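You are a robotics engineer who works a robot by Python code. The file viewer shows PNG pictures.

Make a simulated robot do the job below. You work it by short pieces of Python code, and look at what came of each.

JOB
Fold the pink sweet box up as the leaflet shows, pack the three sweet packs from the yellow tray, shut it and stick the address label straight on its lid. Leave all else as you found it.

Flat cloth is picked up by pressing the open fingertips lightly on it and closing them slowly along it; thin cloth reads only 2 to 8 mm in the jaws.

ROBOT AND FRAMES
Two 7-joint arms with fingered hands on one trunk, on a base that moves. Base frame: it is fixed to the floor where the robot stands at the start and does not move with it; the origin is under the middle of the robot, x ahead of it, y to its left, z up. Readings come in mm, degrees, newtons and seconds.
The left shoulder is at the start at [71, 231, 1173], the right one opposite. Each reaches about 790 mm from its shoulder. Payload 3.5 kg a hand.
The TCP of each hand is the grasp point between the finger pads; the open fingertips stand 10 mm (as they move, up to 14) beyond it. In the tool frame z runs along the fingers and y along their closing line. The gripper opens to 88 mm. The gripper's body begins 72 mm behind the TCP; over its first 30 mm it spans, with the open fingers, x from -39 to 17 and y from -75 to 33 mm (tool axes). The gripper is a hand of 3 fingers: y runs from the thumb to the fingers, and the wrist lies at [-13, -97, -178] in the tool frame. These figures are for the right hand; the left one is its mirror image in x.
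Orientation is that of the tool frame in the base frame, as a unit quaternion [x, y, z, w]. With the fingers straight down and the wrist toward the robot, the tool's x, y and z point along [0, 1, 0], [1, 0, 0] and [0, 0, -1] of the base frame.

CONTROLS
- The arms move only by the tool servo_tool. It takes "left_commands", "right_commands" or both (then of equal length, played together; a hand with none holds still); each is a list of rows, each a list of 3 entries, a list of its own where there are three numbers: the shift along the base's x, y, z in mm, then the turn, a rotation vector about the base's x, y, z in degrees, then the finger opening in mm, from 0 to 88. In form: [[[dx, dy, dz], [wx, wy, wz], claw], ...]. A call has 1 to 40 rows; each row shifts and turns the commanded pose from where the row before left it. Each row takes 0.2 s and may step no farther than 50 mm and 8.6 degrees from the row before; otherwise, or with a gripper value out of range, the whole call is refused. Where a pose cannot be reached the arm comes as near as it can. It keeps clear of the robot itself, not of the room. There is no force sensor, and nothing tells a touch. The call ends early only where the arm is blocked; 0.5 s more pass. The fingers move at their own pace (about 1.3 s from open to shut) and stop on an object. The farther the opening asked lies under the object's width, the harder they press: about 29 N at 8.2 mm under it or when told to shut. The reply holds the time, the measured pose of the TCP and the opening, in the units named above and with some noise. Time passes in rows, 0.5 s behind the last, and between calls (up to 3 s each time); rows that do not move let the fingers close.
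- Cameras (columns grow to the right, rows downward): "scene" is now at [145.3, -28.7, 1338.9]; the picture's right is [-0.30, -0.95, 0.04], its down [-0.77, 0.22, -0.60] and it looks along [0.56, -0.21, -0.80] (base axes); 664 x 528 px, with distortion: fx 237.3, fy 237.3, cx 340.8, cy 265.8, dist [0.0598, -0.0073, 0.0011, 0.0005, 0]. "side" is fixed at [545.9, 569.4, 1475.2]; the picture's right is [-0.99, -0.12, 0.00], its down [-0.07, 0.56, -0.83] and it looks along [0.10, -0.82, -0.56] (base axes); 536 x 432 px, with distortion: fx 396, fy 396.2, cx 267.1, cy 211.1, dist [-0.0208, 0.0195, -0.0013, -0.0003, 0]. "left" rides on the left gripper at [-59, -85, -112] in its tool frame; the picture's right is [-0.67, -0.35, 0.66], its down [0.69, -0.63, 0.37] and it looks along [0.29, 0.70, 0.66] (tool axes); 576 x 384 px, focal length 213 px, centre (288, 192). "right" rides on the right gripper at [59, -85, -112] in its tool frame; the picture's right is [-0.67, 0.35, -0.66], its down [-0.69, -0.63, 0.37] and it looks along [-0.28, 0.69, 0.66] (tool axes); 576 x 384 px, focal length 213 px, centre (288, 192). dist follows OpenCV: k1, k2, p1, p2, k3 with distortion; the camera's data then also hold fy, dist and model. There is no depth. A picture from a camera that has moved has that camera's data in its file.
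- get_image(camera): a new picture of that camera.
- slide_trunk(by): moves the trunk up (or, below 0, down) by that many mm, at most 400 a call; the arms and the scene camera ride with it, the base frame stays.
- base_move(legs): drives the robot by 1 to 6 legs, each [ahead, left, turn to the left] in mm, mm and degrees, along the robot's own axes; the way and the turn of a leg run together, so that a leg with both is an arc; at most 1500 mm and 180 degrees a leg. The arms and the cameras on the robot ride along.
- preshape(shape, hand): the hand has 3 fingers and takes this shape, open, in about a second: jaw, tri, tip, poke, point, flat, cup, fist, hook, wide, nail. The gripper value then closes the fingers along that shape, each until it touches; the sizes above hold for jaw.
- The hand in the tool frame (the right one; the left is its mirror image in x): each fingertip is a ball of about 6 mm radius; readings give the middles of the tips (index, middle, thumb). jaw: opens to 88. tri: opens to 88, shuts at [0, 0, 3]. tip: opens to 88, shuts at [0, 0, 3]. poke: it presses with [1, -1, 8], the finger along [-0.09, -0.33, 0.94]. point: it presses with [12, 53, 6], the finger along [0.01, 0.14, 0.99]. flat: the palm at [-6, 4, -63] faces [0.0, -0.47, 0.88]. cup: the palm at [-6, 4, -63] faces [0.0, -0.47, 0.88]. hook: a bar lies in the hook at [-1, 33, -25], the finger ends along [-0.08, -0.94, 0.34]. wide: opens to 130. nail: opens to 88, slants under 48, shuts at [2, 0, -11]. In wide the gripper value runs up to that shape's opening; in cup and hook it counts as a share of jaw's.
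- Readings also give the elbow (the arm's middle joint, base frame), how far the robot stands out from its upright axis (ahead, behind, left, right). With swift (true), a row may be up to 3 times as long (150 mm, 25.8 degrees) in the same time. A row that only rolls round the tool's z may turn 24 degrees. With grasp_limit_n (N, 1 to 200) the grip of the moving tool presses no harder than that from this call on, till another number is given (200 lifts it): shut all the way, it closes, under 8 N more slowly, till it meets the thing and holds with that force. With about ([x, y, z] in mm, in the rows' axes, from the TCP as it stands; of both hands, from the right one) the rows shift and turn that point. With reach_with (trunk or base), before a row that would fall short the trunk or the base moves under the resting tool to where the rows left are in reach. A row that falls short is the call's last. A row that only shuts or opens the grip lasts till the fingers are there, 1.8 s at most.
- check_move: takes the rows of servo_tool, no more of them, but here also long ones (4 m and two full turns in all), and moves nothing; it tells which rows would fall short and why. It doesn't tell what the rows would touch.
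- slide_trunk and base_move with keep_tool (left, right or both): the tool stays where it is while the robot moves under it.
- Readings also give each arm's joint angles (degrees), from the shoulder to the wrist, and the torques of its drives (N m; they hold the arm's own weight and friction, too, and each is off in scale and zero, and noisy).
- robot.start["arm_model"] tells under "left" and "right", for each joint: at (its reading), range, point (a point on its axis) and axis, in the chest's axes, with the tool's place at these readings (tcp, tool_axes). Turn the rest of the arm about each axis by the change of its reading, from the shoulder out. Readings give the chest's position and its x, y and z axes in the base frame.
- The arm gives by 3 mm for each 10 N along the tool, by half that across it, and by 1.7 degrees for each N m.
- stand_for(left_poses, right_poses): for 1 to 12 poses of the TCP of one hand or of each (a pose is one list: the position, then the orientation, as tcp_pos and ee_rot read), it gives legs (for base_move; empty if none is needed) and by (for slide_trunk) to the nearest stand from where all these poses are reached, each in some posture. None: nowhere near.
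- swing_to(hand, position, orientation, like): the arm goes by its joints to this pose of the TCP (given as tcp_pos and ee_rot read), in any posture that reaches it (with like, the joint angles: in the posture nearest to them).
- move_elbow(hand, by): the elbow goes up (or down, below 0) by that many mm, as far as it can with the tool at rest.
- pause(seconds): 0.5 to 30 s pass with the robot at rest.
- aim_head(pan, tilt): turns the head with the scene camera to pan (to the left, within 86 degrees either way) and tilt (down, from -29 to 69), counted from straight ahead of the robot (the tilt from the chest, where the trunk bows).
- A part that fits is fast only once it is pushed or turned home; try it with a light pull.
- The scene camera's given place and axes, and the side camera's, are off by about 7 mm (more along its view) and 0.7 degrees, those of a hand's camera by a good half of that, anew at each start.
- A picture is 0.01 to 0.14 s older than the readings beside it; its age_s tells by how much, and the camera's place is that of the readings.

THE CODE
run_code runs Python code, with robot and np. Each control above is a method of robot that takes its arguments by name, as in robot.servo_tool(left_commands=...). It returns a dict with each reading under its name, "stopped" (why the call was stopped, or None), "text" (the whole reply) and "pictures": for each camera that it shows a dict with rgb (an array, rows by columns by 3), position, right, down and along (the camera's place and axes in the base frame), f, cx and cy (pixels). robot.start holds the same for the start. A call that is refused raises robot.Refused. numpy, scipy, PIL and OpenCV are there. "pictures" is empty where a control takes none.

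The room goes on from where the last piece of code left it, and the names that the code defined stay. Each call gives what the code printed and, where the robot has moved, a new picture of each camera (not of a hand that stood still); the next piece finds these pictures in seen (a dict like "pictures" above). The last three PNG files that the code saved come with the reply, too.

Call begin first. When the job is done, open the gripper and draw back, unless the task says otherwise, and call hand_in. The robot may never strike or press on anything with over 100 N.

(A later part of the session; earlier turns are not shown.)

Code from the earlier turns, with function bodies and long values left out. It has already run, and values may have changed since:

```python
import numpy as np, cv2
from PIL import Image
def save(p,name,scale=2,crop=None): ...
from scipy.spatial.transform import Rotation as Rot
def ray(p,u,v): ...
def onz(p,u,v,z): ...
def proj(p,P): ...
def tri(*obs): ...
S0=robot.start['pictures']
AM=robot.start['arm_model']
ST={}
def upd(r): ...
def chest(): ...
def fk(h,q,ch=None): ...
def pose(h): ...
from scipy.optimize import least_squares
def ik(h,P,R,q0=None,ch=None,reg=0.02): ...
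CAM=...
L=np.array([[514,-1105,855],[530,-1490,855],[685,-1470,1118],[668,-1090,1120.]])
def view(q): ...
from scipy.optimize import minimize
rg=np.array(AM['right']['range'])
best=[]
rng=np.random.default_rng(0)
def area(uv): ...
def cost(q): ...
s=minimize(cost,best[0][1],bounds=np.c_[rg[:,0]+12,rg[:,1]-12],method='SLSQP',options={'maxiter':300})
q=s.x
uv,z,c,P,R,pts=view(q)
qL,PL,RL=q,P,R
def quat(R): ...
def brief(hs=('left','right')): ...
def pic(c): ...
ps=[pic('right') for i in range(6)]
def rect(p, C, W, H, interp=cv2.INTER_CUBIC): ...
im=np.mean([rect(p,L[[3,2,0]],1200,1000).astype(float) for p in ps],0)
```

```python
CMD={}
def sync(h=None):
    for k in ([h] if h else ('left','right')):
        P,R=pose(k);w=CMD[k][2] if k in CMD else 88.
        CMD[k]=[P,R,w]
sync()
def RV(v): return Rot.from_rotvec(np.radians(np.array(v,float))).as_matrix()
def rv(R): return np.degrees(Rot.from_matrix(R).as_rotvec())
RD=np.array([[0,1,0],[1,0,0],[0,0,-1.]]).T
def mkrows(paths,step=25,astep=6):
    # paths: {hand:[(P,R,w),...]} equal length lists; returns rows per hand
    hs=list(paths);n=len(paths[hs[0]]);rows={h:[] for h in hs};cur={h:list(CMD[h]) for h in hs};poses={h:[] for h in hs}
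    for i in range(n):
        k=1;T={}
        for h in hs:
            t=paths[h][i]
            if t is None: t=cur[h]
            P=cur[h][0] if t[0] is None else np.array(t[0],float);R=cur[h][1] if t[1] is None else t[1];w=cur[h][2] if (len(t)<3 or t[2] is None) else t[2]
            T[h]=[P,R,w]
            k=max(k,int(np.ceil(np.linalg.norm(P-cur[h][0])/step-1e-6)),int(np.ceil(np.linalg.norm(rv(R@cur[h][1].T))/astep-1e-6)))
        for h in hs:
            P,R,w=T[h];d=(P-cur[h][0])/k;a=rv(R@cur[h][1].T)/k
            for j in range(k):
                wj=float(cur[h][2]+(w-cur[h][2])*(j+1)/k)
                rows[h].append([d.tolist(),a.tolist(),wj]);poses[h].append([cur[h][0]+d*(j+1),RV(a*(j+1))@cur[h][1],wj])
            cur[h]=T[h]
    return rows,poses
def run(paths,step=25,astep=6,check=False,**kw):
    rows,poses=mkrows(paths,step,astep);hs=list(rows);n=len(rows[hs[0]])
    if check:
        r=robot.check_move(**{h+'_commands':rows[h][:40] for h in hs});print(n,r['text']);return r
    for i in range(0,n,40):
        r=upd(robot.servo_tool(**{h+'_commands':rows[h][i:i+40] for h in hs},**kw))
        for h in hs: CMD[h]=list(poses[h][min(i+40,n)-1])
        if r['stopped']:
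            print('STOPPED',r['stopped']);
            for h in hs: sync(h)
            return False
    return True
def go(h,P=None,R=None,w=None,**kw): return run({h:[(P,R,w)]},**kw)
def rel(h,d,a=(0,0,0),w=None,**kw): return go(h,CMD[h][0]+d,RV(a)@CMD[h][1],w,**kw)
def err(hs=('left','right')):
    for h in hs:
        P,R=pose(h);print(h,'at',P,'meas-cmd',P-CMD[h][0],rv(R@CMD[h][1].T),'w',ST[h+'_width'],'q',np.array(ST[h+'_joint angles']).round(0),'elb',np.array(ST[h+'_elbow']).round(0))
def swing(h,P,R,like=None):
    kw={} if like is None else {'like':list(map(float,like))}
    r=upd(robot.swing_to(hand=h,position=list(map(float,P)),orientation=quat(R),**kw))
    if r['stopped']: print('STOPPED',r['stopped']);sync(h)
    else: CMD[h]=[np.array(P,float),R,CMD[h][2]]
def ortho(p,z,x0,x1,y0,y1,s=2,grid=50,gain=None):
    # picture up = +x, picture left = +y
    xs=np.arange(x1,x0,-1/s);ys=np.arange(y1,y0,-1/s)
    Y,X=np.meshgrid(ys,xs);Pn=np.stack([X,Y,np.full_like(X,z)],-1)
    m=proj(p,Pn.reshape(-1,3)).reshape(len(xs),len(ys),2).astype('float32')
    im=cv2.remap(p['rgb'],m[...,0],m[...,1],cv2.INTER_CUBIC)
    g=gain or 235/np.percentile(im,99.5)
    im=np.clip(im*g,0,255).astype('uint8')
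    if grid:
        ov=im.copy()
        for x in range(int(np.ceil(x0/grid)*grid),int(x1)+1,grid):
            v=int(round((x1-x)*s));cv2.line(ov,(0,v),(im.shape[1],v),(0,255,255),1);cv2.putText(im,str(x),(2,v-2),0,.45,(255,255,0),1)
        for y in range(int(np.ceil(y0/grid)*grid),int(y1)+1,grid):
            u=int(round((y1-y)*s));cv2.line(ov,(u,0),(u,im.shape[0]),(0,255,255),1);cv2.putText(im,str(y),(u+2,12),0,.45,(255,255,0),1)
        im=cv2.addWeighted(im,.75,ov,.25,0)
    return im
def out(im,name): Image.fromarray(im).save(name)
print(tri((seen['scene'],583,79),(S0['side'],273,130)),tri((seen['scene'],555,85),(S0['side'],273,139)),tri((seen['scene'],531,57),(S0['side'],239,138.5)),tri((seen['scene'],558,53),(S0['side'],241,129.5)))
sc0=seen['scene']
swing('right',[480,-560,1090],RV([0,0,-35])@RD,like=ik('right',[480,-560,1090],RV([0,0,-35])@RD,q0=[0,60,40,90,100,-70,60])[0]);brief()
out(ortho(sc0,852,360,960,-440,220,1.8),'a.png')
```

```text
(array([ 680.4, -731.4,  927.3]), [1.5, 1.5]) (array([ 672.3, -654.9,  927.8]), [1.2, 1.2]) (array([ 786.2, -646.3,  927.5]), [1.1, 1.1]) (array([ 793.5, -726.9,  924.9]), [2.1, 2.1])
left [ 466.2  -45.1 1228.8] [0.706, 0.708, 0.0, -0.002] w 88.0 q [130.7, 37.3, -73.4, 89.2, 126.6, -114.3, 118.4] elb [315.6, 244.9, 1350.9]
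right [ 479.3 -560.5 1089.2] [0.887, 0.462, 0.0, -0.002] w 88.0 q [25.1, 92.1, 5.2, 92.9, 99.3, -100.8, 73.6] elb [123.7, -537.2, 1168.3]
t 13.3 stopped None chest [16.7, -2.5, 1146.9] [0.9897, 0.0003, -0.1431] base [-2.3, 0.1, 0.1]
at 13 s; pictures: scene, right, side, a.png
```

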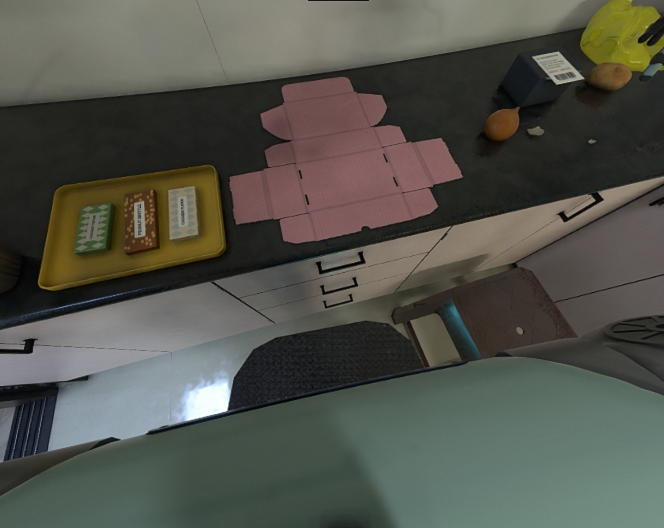

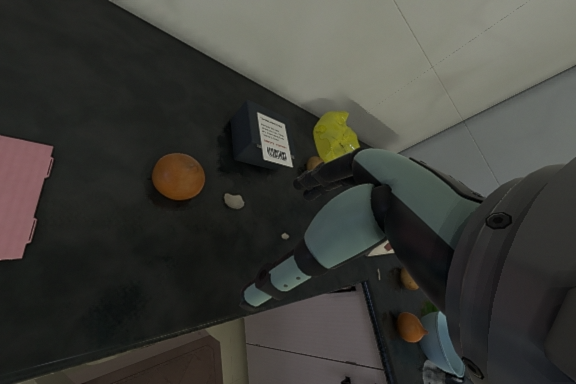

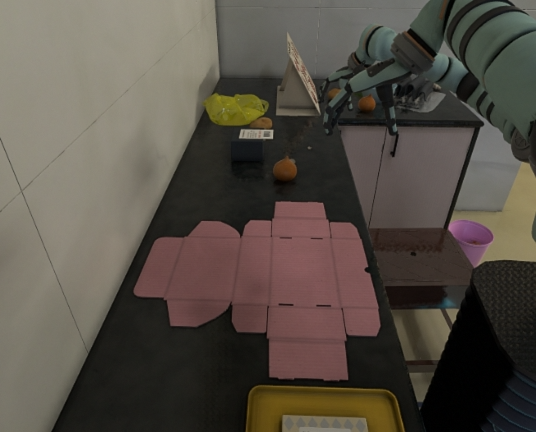

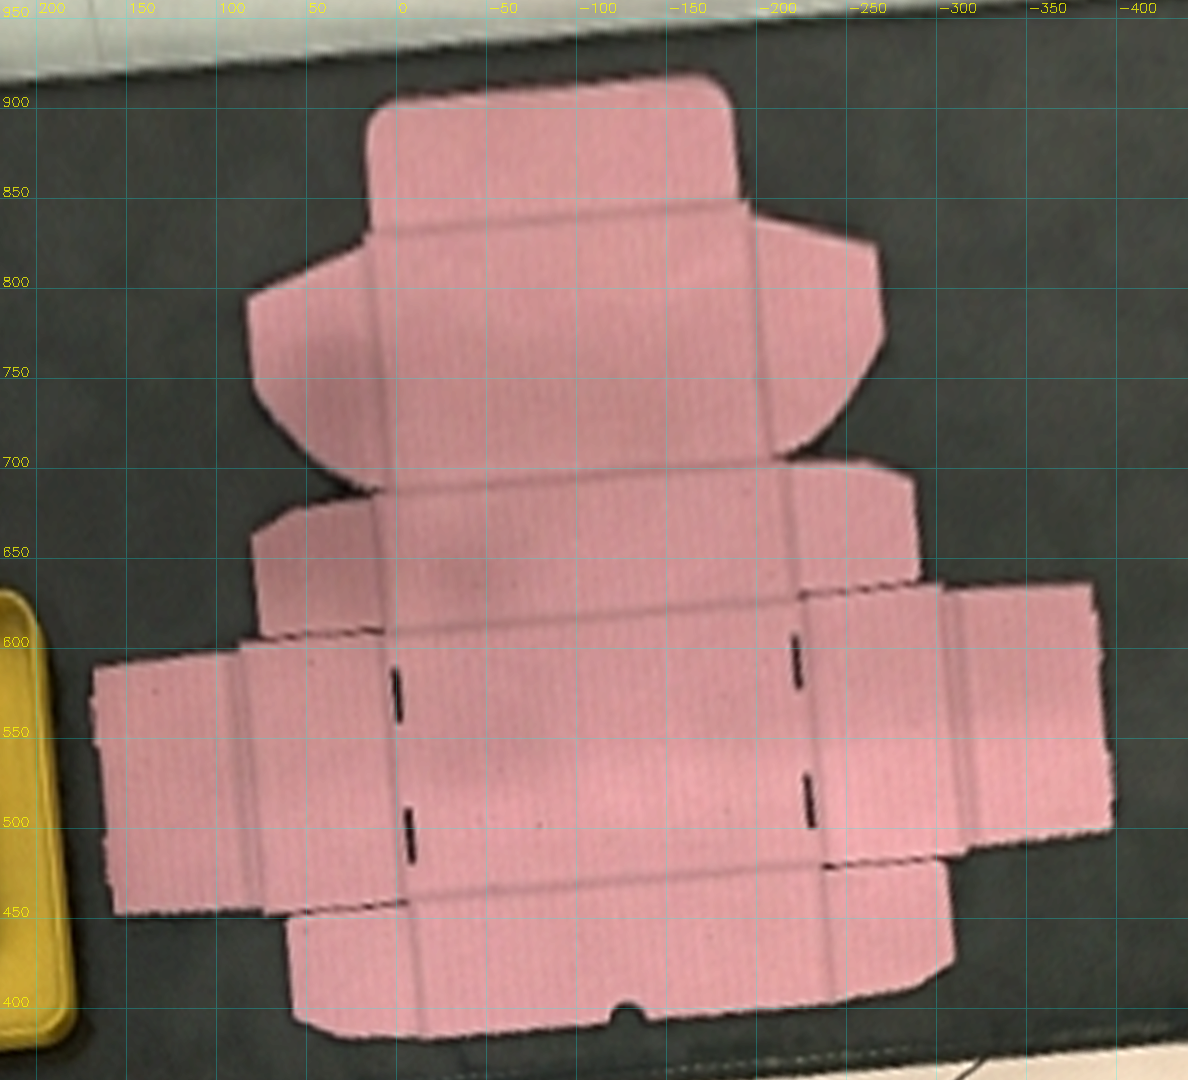

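```python
def snap(c):
    p=pic(c)
    if c in CAM: p['tcp']=pose(c)
    p['name']=c
    return p
go('left',[420,250,1100],RV([0,0,-20])@RD);err(('left',))
upd(robot.aim_head(pan=-12,tilt=52))
CAL=[]
for P,a in [([450,-350,1050],[0,0,30]),([420,-200,1000],[0,0,10]),([520,-250,1020],[0,0,80]),([450,-100,1050],[0,25,0]),([560,-150,1000],[0,0,110])]:
    ok=go('right',P,RV(a)@RD);upd(robot.pause(seconds=0.5));err(('right',))
    CAL.append(snap('right'))
    if not ok: break
out(np.vstack([np.hstack([c['rgb'] for c in CAL[:2]]),np.hstack([c['rgb'] for c in CAL[2:4]])]),'a.png')
```

```text
left at [ 419.8  250.3 1098.6] meas-cmd [-0.2  0.3 -1.4] [-0.3 -0.   0. ] w 88.0 q [ 83. 101. -53. 132. 114. -76.  61.] elb [ 145.  518. 1242.]
right at [ 450.5 -350.3 1050.3] meas-cmd [ 0.5 -0.3  0.3] [-0.2 -0.  -0. ] w 88.0 q [ 26.  77.   8. 115. 117. -98.  34.] elb [ 147. -527. 1096.]
right at [ 421.6 -201.3 1002.2] meas-cmd [ 1.6 -1.3  2.2] [-0.2  0.1 -0. ] w 88.0 q [  52.   70.  -30.  139.   94. -109.   96.] elb [ 233. -485. 1100.]
right at [ 519.6 -251.3 1020.1] meas-cmd [-0.4 -1.3  0.1] [ 0.1 -0.   0. ] w 88.0 q [  57.   56.  -17.   89.  135. -115.   -6.] elb [ 277. -447. 1072.]
right at [ 449.3 -100.2 1049.8] meas-cmd [-0.7 -0.2 -0.2] [-0.3 -0.  -0. ] w 88.0 q [  95.   55.  -63.  109.  128. -118.  114.] elb [ 334. -384. 1206.]
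right at [ 559.6 -148.2 1001.8] meas-cmd [-0.4  1.8  1.8] [ 0.1 -0.1 -0.3] w 88.0 q [  73.   36.  -27.   64.  142. -131.  -23.] elb [ 350. -335. 1085.]
at 36 s; pictures: scene, right, left, side, a.png
```

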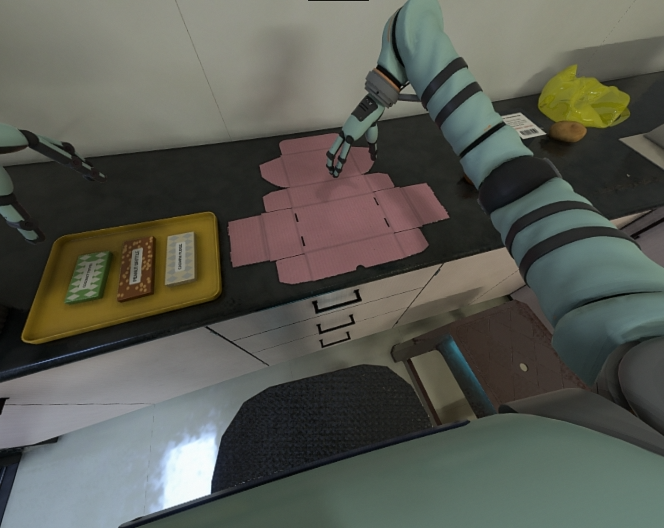

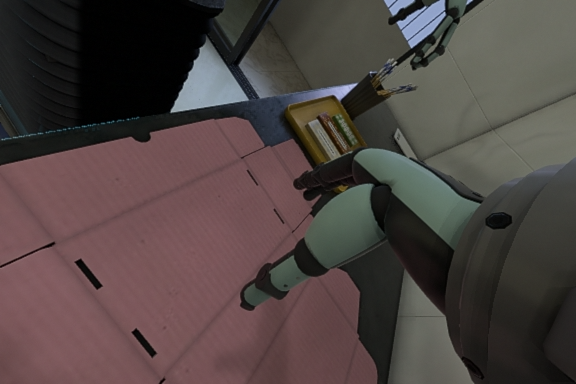

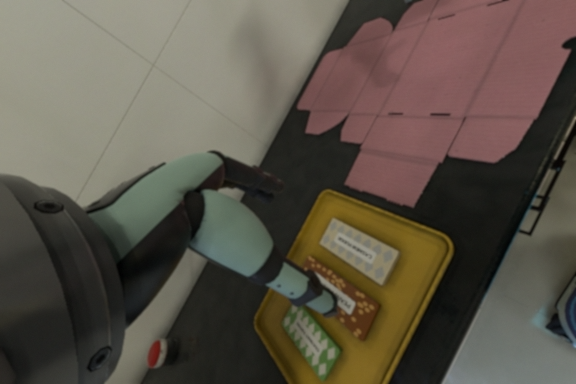

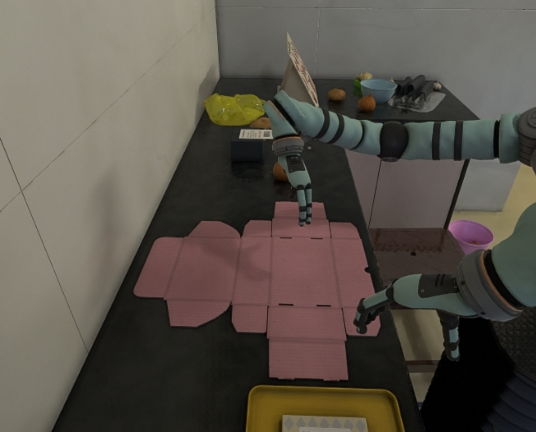

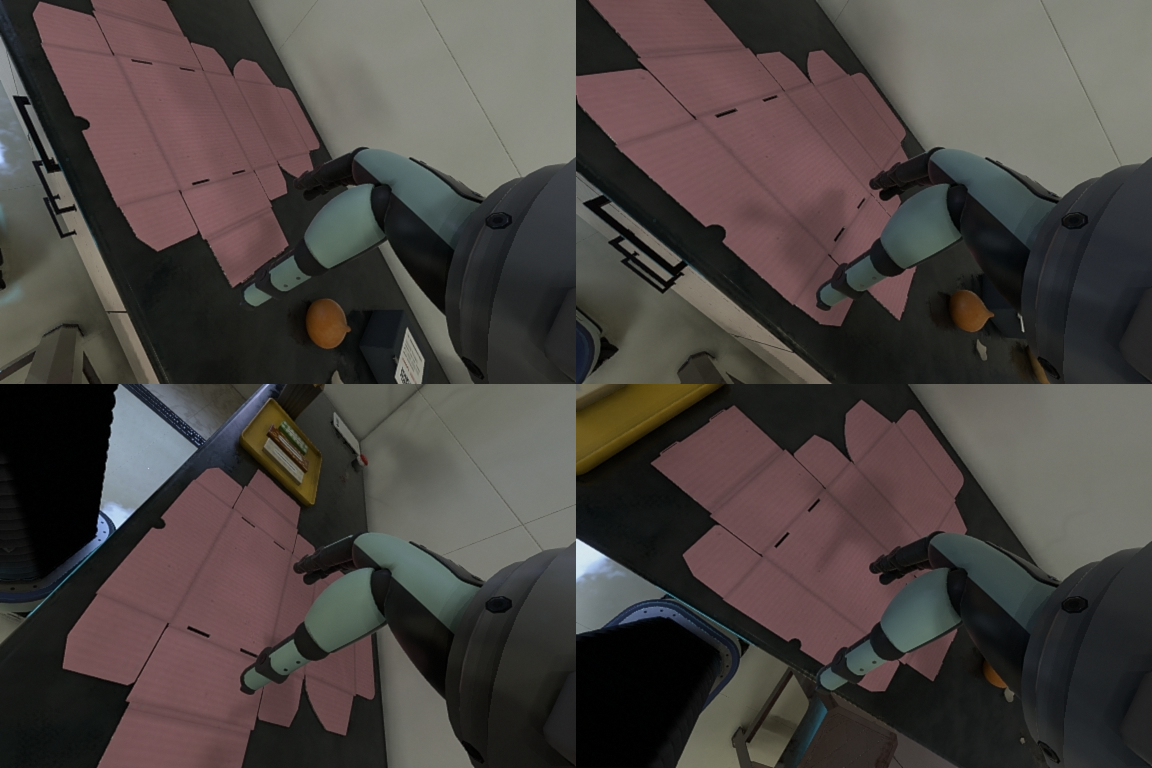

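```python
go('right',[420,-480,1080],RV([0,0,30])@RD)
for P,a in [([450,120,1050],[0,0,-30]),([420,-30,1000],[0,0,-20]),([520,20,1020],[0,0,-80]),([450,-60,1050],[0,25,-10]),([560,-60,1000],[0,0,-110])]:
    ok=go('left',P,RV(a)@RD);upd(robot.pause(seconds=0.5));err(('left',))
    CAL.append(snap('left'))
    if not ok: break
go('left',[400,330,1080],RV([0,0,-30])@RD);upd(robot.pause(seconds=0.5))
CAL.append(snap('scene'));CAL.append(snap('side'))
out(np.vstack([np.hstack([c['rgb'] for c in CAL[5:7]]),np.hstack([c['rgb'] for c in CAL[7:9]])]),'a.png')
out(ortho(CAL[2],852,360,960,-440,220,1.8),'b.png')
```

```text
left at [ 449.6  120.4 1050.2] meas-cmd [-0.4  0.4  0.2] [-0.1 -0.1  0.2] w 88.0 q [ 87.  71. -59. 128.  98. -82.  76.] elb [ 280.  453. 1205.]
left at [418.7 -30.  999.9] meas-cmd [-1.3  0.  -0.1] [-0.3 -0.  -0.4] w 88.0 q [ 99.  39. -75. 122.  88. -99. 118.] elb [ 365.  302. 1197.]
left at [ 519.    19.1 1020.8] meas-cmd [-1.  -0.9  0.8] [-0.2 -0.  -0.2] w 88.0 q [ 83.  44. -54.  90. 120. -81.   3.] elb [ 351.  352. 1137.]
left at [ 447.1  -59.  1051.2] meas-cmd [-2.9  1.   1.2] [ 0.  -0.1  0.1] w 88.0 q [116.  32. -83.  90. 128. -94. 100.] elb [ 357.  242. 1271.]
left at [557.3 -57.6 999.5] meas-cmd [-2.7  2.4 -0.5] [ 0.2  0.3 -0.1] w 88.0 q [  91.   16.  -48.   45.  134. -105.  -32.] elb [ 374.  200. 1135.]
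at 61 s; pictures: scene, right, left, side, a.png, b.png
```

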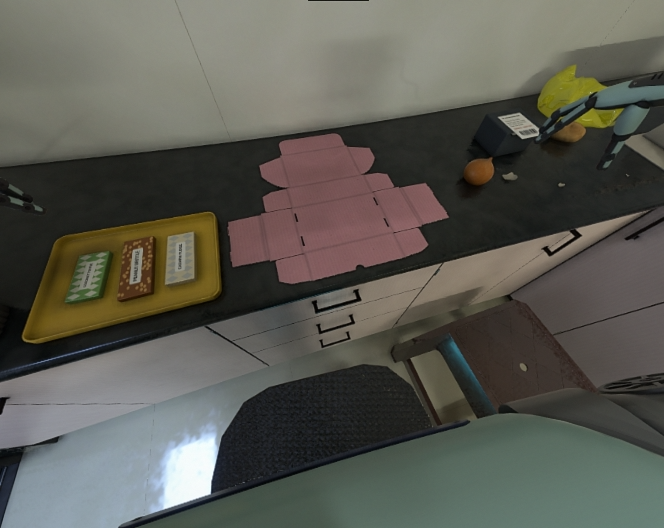

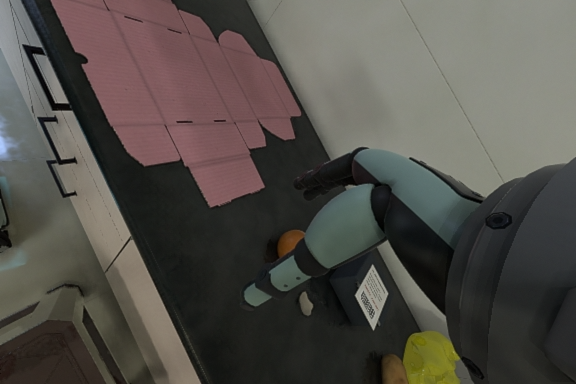

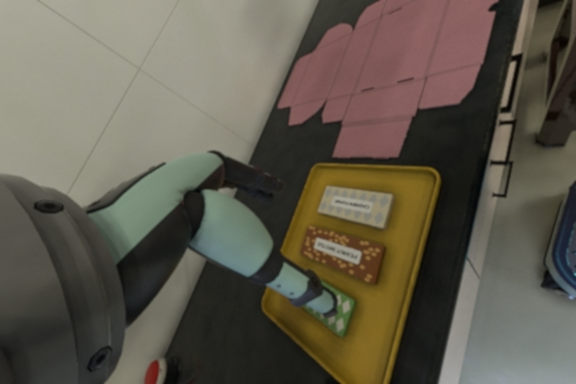

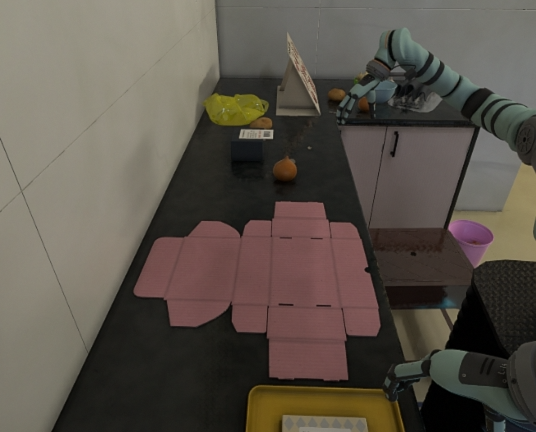

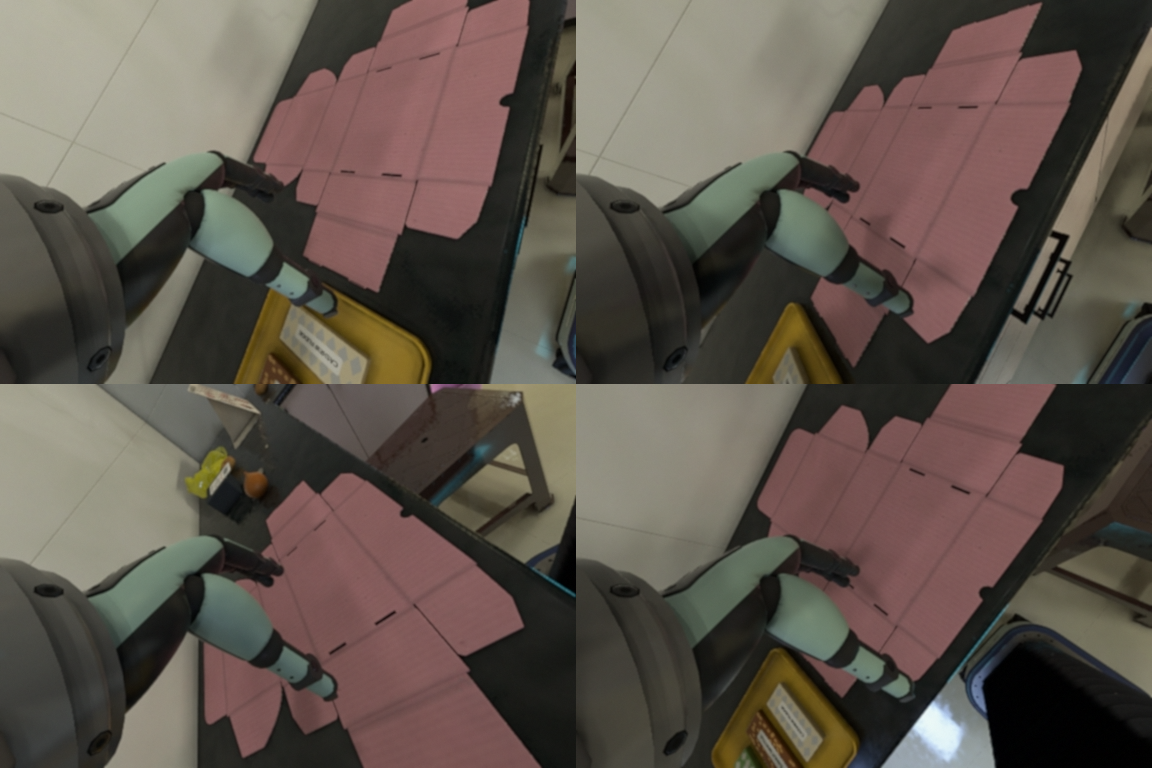

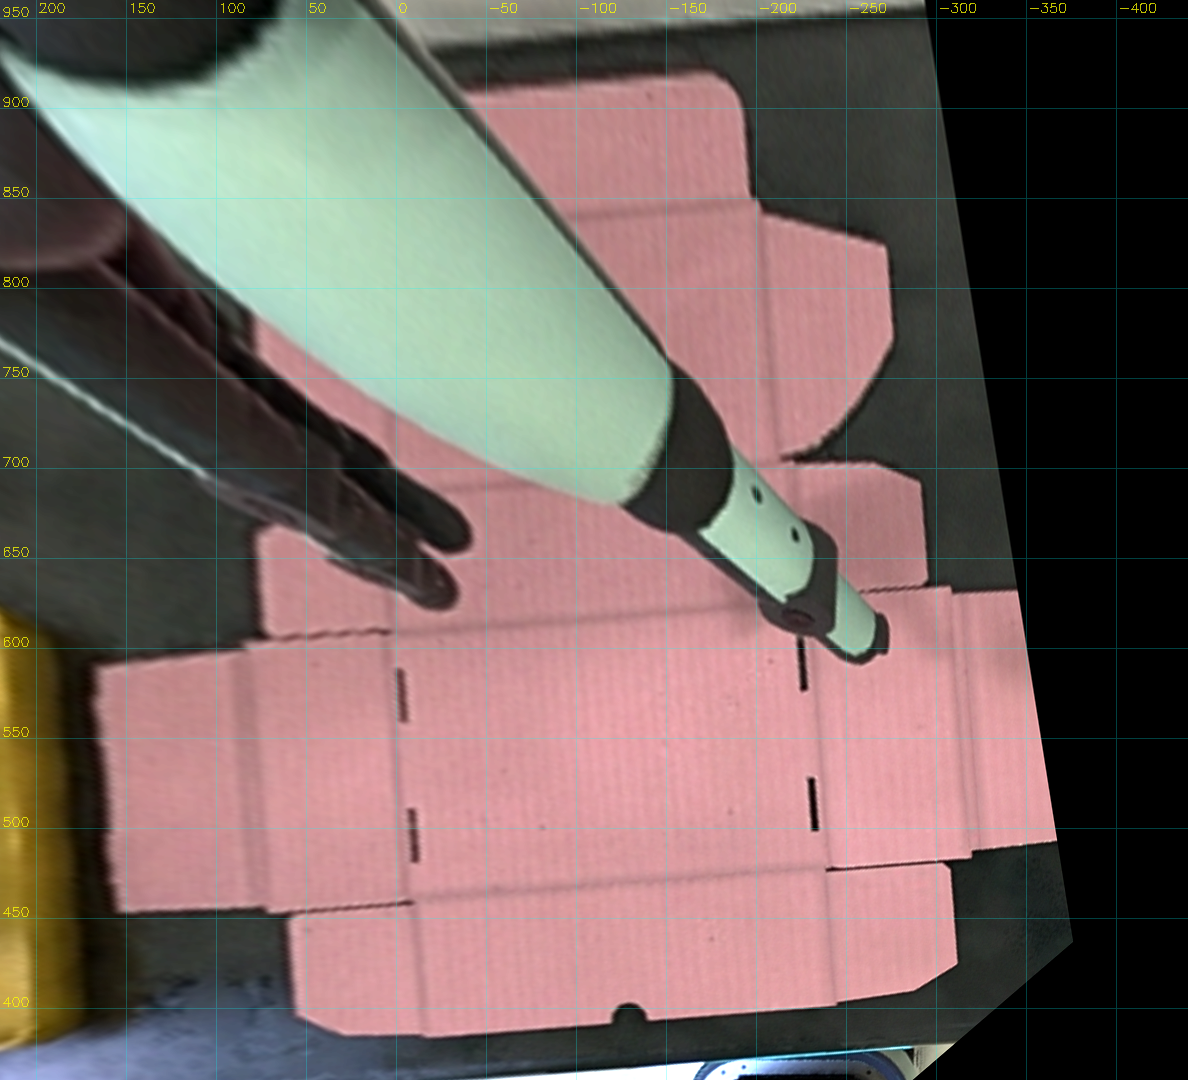

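```python
def px2w(u,v): return np.array([960-v/1.8,220-u/1.8])
F0=np.array([px2w(*uv) for uv in [(397,695),(410,836),(797,661),(810,801),(627,1005),(93,668),(115,914),(1092,584),(1113,828),(294,1020),(956,958),(252,540),(914,480),(246,298),(877,245),(372,108),(725,85),(258,637),(288,917),(945,863),(920,583),(775,457),(380,490)]])
def patch(p,c,z,half,s=2):
    xs=c[0]-np.arange(-half*s,half*s+1)/s;ys=c[1]-np.arange(-half*s,half*s+1)/s
    Y,X=np.meshgrid(ys,xs);Pn=np.stack([X,Y,np.full_like(X,z)],-1)
    m=proj(p,Pn.reshape(-1,3)).reshape(len(xs),len(ys),2).astype('float32')
    H,W=p['rgb'].shape[:2]
    if m.min()<1 or m[...,0].max()>W-2 or m[...,1].max()>H-2: return None
    return cv2.remap(p['rgb'][...,0].astype('float32'),m[...,0],m[...,1],cv2.INTER_CUBIC)
ALL=CAL+[dict(sc0,name='scene')]
OBS=[]
for j,c in enumerate(F0):
    T=patch(sc0,c,852,18)
    for i,p in enumerate(ALL):
        I=patch(p,c,852,30)
        if I is None: continue
        M=cv2.matchTemplate(I,T,cv2.TM_CCOEFF_NORMED);_,mx,_,(u,v)=cv2.minMaxLoc(M)
        if mx<0.85 or u in(0,48) or v in (0,48): continue
        du=0.5*(M[v,u-1]-M[v,u+1])/(M[v,u-1]-2*M[v,u]+M[v,u+1]);dv=0.5*(M[v-1,u]-M[v+1,u])/(M[v-1,u]-2*M[v,u]+M[v+1,u])
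        w=np.array([c[0]-(v+dv-24)/2,c[1]-(u+du-24)/2,852])
        OBS.append((i,j,proj(p,w)[0]))
print(len(OBS),[sum(o[0]==i for o in OBS) for i in range(len(ALL))])
names=['right','left','scene','side']
def corr(p,x):
    Rc=np.array([p['right'],p['down'],p['along']]).T
    q=dict(p);q['position']=np.array(p['position'])+Rc@x[:3];R2=Rc@RV(x[3:6]);q['right'],q['down'],q['along']=R2.T
    return q
def res(x):
    cs={n:x[6*k:6*k+6] for k,n in enumerate(names)};z=x[24];F=x[25:].reshape(-1,2)
    pp=[corr(p,cs[p['name']]) for p in ALL]
    r=[proj(pp[i],[*F[j],z])[0]-uv for i,j,uv in OBS]
    pri=np.concatenate([np.r_[cs[n][:3]/(4 if n in CAM else 7),cs[n][3:]/(.4 if n in CAM else .7)] for n in names])
    return np.r_[np.ravel(r)/0.6,pri]
x0=np.r_[np.zeros(24),852,F0.ravel()]
print(np.sqrt(np.mean(res(x0)[:-24]**2))*.6)
s=least_squares(res,x0,loss='soft_l1');x=s.x
print(np.sqrt(np.mean(res(x)[:-24]**2))*.6,x[24]);
CC={n:x[6*k:6*k+6] for k,n in enumerate(names)}
for n in names: print(n,CC[n].round(2).tolist())
FF=x[25:].reshape(-1,2);print(FF[:5],FF[:4].mean(0))
```

```text
206 [19, 14, 16, 14, 8, 18, 14, 13, 13, 8, 23, 23, 23]
2.2857243084920382
0.5234859013911449 851.8539580911629
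right [-1.85, 2.3, -3.84, 0.18, -0.13, 0.1]
left [1.76, -1.32, -1.49, -0.14, 0.09, -0.28]
scene [-0.49, 1.89, -1.56, -0.03, 0.44, 0.42]
side [1.27, -3.5, 5.41, -0.18, 0.25, -0.01]
[[ 571.4   -5.8]
 [ 493.4  -12.3]
 [ 589.4 -228.8]
 [ 511.2 -235.3]
 [ 398.4 -132.2]] [ 541.4 -120.6]
at 61 s; pictures: none, as the robot has not moved
```

```python
def pic(c):
    p=corr(robot.get_image(camera=c)['pictures'][c],CC[c]);p['name']=c;return p
def S(c): 
    p=corr(seen[c],CC[c]);p['name']=c;return p
BOX=[541.4,-120.6,4.65]
def B(u,v,z=0,box=None):
    b=box or BOX;a=np.radians(b[2]);u=np.asarray(u,float);v=np.asarray(v,float)
    return np.stack([b[0]+u*np.cos(a)-v*np.sin(a),b[1]+u*np.sin(a)+v*np.cos(a),852+z+0*u],-1)
def toB(P,box=None):
    b=box or BOX;return (np.array(P,float)-[b[0],b[1],852])@RV([0,0,b[2]])
def orthoB(p,z,u0,u1,v0,v1,s=2,grid=20,raw=False):
    us=np.arange(u1,u0,-1/s);vs=np.arange(v1,v0,-1/s);V,U=np.meshgrid(vs,us)
    m=proj(p,B(U,V,z).reshape(-1,3)).reshape(len(us),len(vs),2).astype('float32')
    im=cv2.remap(p['rgb'],m[...,0],m[...,1],cv2.INTER_CUBIC)
    if raw: return im
    return gridB(im,u0,u1,v0,v1,s,grid)
def gridB(im,u0,u1,v0,v1,s,grid):
    im=np.clip(im*(235/np.percentile(im,99.5)),0,255).astype('uint8');ov=im.copy()
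    for x in range(int(np.ceil(u0/grid)*grid),int(u1)+1,grid):
        v=int(round((u1-x)*s));cv2.line(ov,(0,v),(im.shape[1],v),(0,255,255),1);cv2.putText(im,str(x),(2,v-2),0,.4,(255,255,0),1)
    for y in range(int(np.ceil(v0/grid)*grid),int(v1)+1,grid):
        u=int(round((v1-y)*s));cv2.line(ov,(u,0),(u,im.shape[0]),(0,255,255),1);cv2.putText(im,str(y),(u+2,12),0,.4,(255,255,0),1)
    return cv2.addWeighted(im,.8,ov,.2,0)
CP=[corr(p,CC[p['name']]) for p in ALL]
out(orthoB(CP[2],0,-170,180,-300,-60,4),'a.png')
out(orthoB(CP[3],0,-170,400,-20,300,2.5),'b.png')
out(orthoB(CP[10],0,-220,420,-520,620,1.3,grid=50),'c.png')
```

```text
at 61 s; pictures: a.png, b.png, c.png
```

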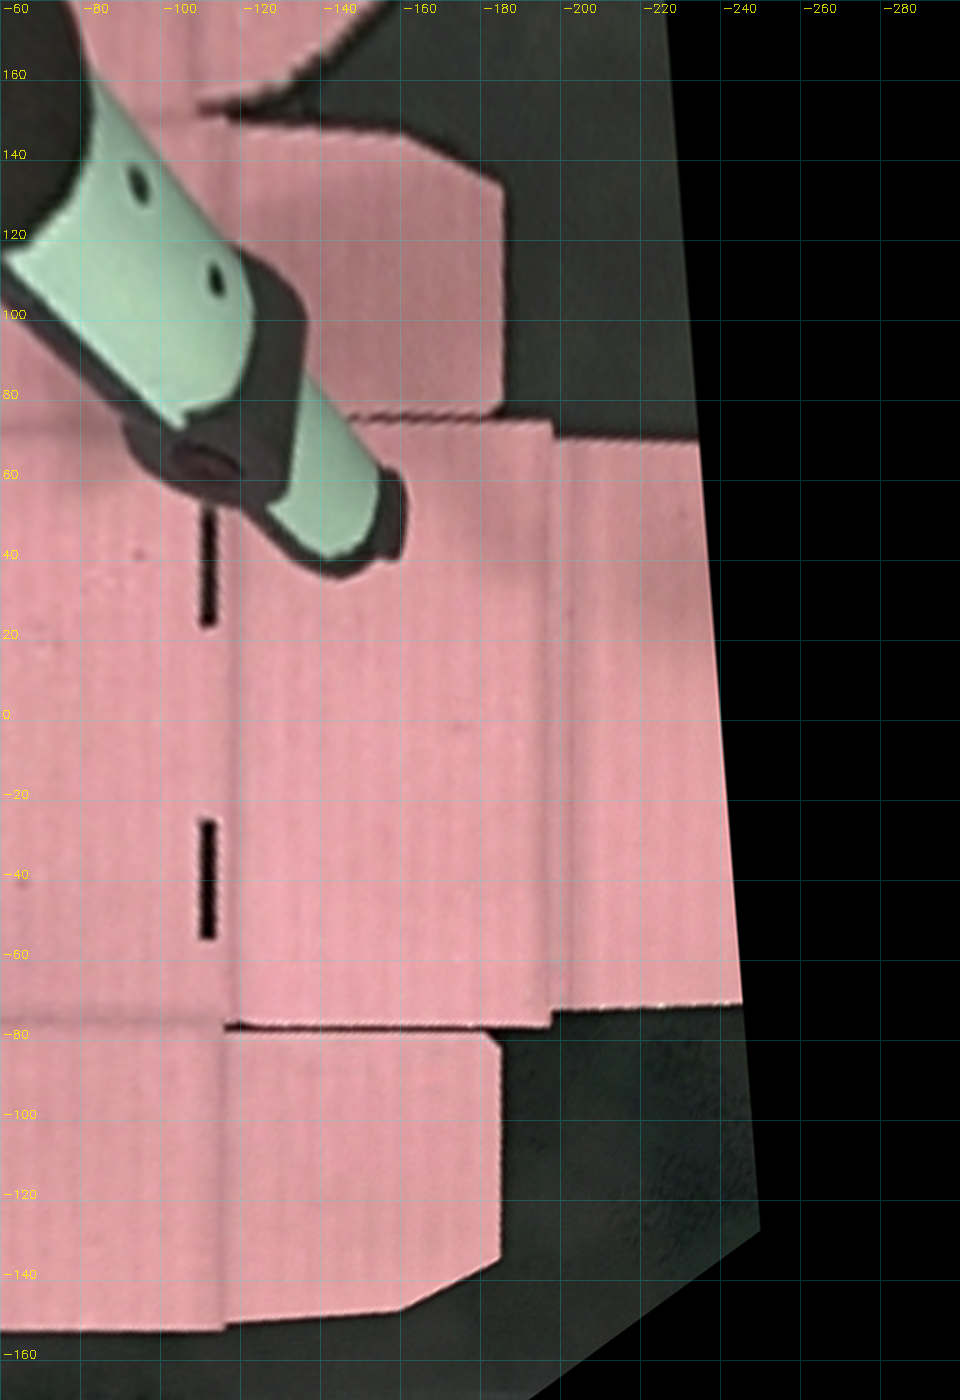

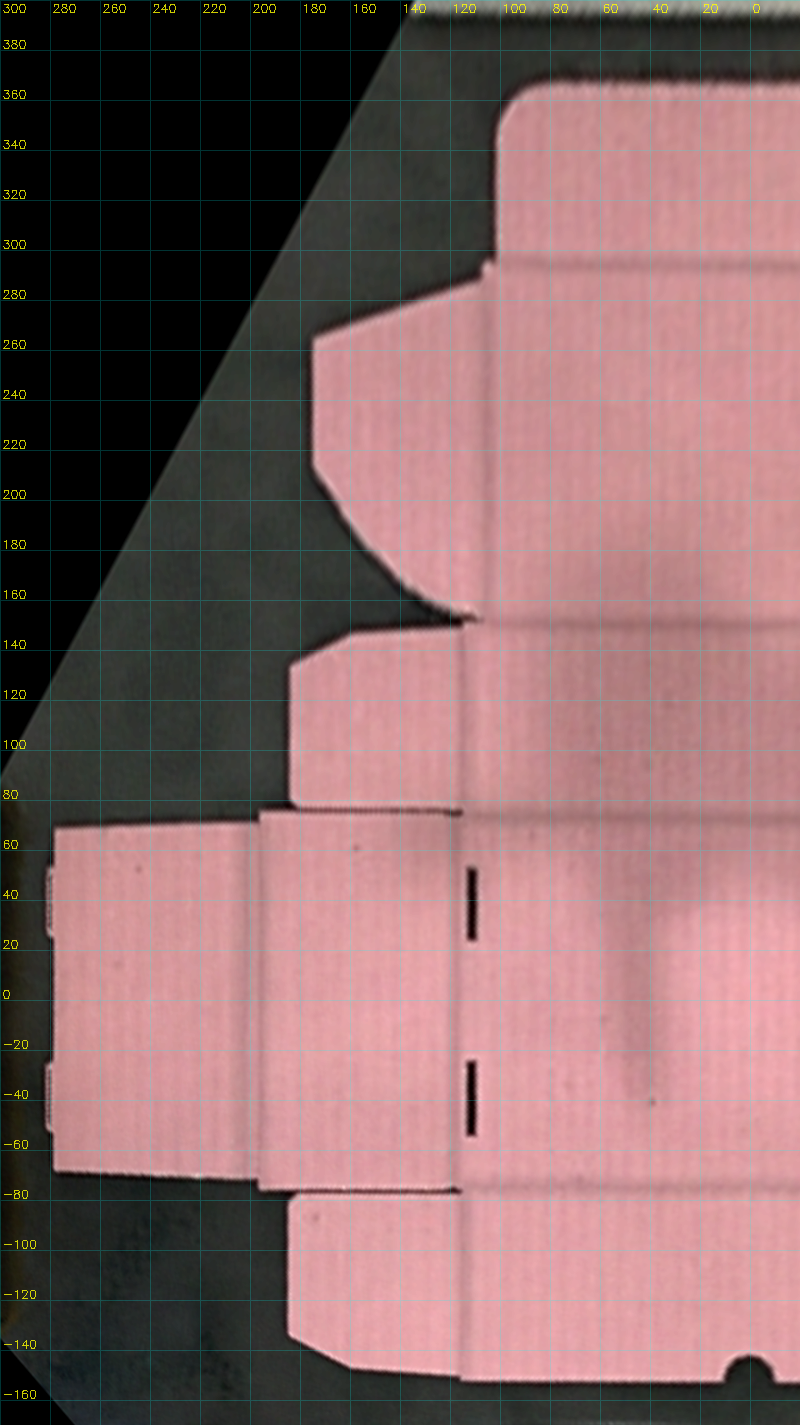

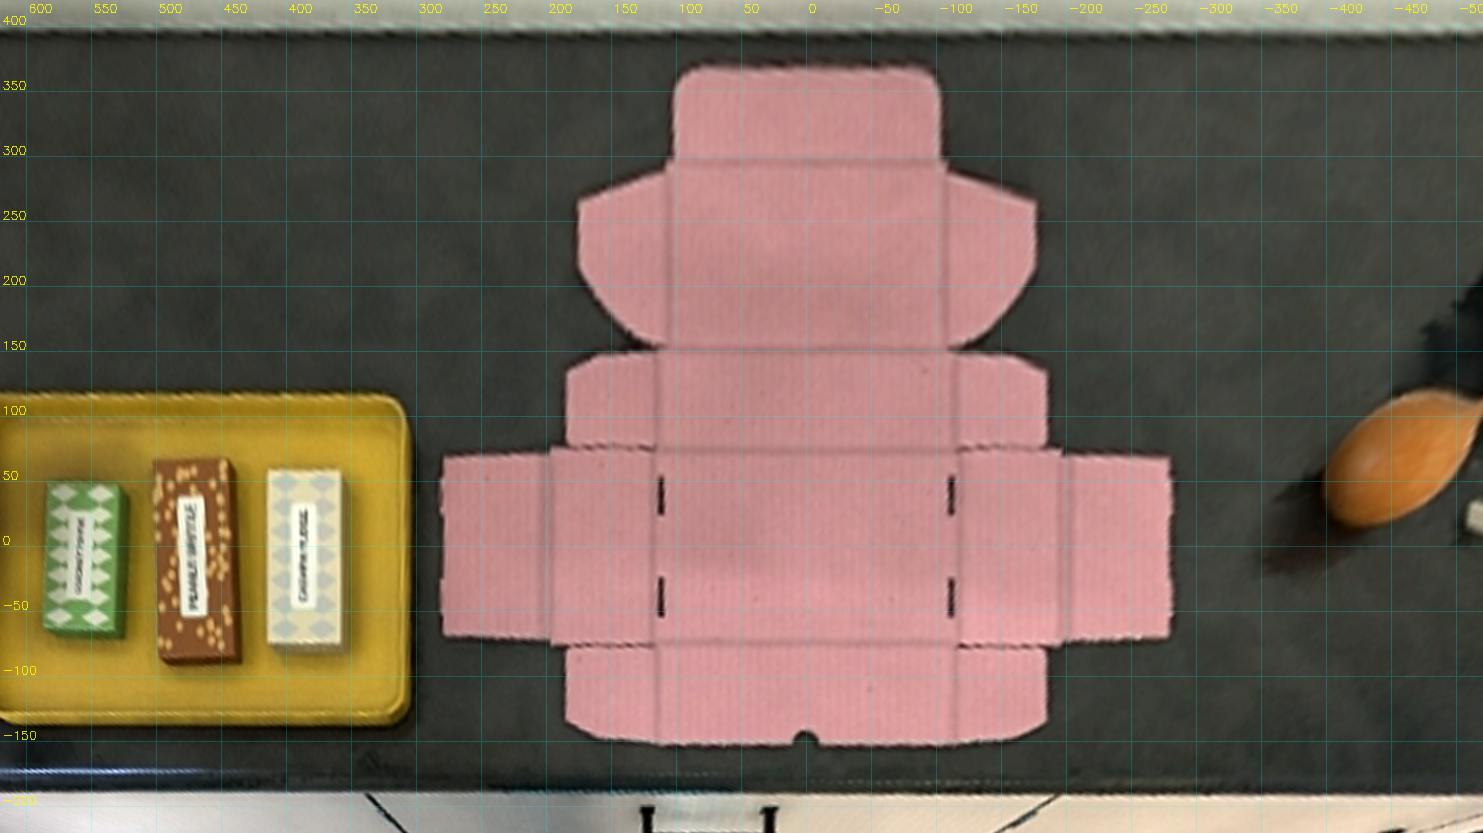

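```python
def frame(z,y):
    z=np.array(z,float);z/=np.linalg.norm(z);y=np.array(y,float);y-=z*(y@z);y/=np.linalg.norm(y)
    return np.array([np.cross(y,z),y,z]).T
def shape(h,s):
    r=upd(robot.preshape(shape=s,hand=h));CMD[h][2]=130. if s=='wide' else 88.
def grip(h,w,**kw):
    CMD[h][2]=float(w);return upd(robot.servo_tool(**{h+'_commands':[[[0,0,0],[0,0,0],float(w)]]},**kw))
Rv=frame([0,1,0],[.7,0,.7]);Pv=np.array([360,0,1130.])
q,e=ik('right',Pv,Rv);print(q,e)
go('right',Pv,Rv,check=True)
```

```text
[ 31.9  46.4 -37.5 138.1 128.6  12.1 -30.5] 0.07136988423031364
20 every row is in reach
right fingertips at the last pose, as now bent (base frame): [[392.0, 2.0, 1169.0], [402.0, 3.0, 1160.0], [325.0, 1.0, 1095.0]]
at 61 s; pictures: scene, side
```

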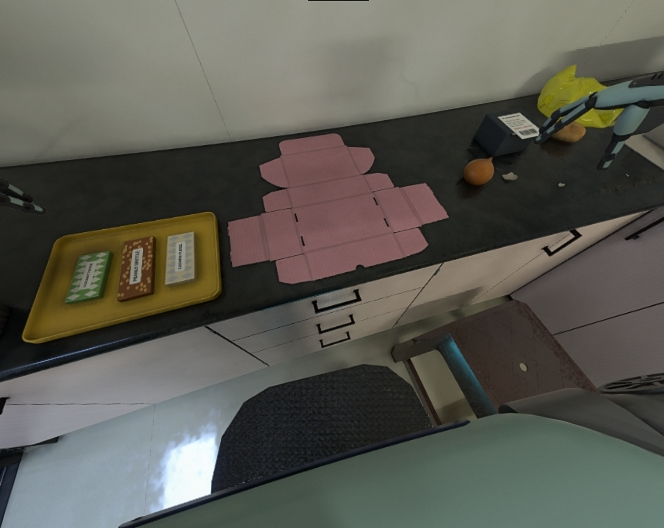

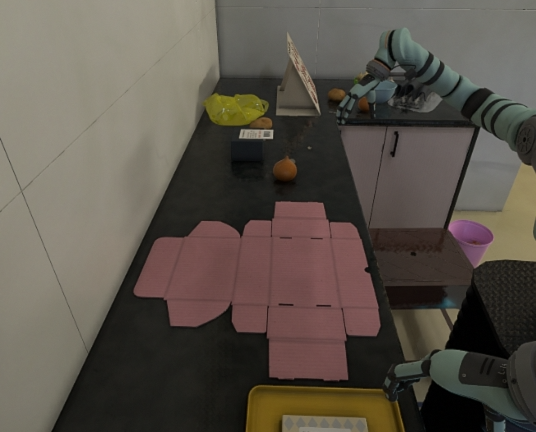

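```python
go('right',Pv,Rv);err(('right',))
def toolview(p,h,ys=(-130,100),zs=(-200,30),s=2,txt=''):
    P,R=pose(h);Y,Z=np.meshgrid(np.arange(ys[0],ys[1],1/s),np.arange(zs[0],zs[1],1/s))
    X=P+Y[...,None]*R[:,1]+Z[...,None]*R[:,2]
    m=proj(p,X.reshape(-1,3)).reshape(*Y.shape,2).astype('float32')
    im=cv2.remap(p['rgb'],m[...,0],m[...,1],cv2.INTER_CUBIC);im=(255*(im/255.)**.6).astype('uint8');ov=im.copy()
    for y in range(-120,100,20): u=int((y-ys[0])*s);cv2.line(ov,(u,0),(u,999),(255,255,0),1+(y==0));
    for z in range(-200,30,20): v=int((z-zs[0])*s);cv2.line(ov,(0,v),(999,v),(255,255,0),1+(z==0))
    im=cv2.addWeighted(im,.8,ov,.2,0);cv2.putText(im,txt,(250,20),0,.7,(255,0,0),2);return im
ims=[];TIPS={}
for s_,w in [('jaw',88),('jaw',40),('jaw',0),('nail',88),('nail',48),('nail',25),('nail',0),('poke',None),('point',None),('hook',None),('flat',None),('wide',None)]:
    if ST['right_shape']!=s_: shape('right',s_)
    if w is not None: grip('right',w)
    ims.append(toolview(pic('scene'),'right',txt=f'{s_} {w}'));print(s_,w,ST['right_width'],ST['right_fingertips']);TIPS[(s_,w)]=np.array(ST['right_fingertips'])
out(np.vstack([np.hstack(ims[:3]),np.hstack(ims[3:6])]),'a.png');out(np.vstack([np.hstack(ims[6:9]),np.hstack(ims[9:12])]),'b.png')
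```

```text
right at [ 361.4    0.1 1130.2] meas-cmd [1.4 0.1 0.2] [-0.4  0.1 -0. ] w 88.0 q [ 16.  10. -14. 138.  81. -40.  28.] elb [ 126. -280.  851.]
jaw 88 88.0 [[5.0, 48.1, 2.3], [-9.0, 49.9, 2.5], [-0.7, -49.7, 1.3]]
jaw 40 39.6 [[4.9, 26.2, 3.8], [-9.0, 25.1, 2.6], [0.1, -26.9, 3.0]]
jaw 0 0.1 [[5.2, 1.8, 2.7], [-9.0, 1.3, 1.7], [-0.1, -3.7, 1.8]]
nail 88 83.8 [[0.3, 48.0, 3.3], [-7.2, -3.2, -38.8], [-0.6, -49.6, 1.7]]
nail 48 47.8 [[0.1, 28.9, -11.1], [-6.6, -3.2, -40.1], [1.7, -30.0, -10.4]]
nail 25 25.0 [[2.1, 17.7, -11.1], [-8.0, -3.1, -40.1], [0.6, -19.7, -12.2]]
nail 0 0.0 [[3.4, 3.7, -9.6], [-8.0, -3.1, -40.1], [2.1, -6.1, -10.9]]
poke None 0.0 [[1.0, 5.9, 4.5], [-8.2, -3.2, -35.6], [9.4, 2.4, -31.9]]
point None 0.0 [[11.0, 50.9, 2.9], [-8.0, -7.0, -42.9], [15.7, 28.2, -23.5]]
hook None 39.8 [[7.2, 27.8, -13.6], [-8.2, 32.2, -8.1], [39.7, 41.5, -36.3]]
flat None 80.5 [[10.1, 80.0, -19.3], [-9.2, 85.2, -12.0], [33.9, 46.5, -38.0]]
wide None 109.0 [[4.7, 69.6, -12.9], [-9.1, 70.4, -11.2], [9.4, -62.0, -7.2]]
at 83 s; pictures: scene, right, side, a.png, b.png
```

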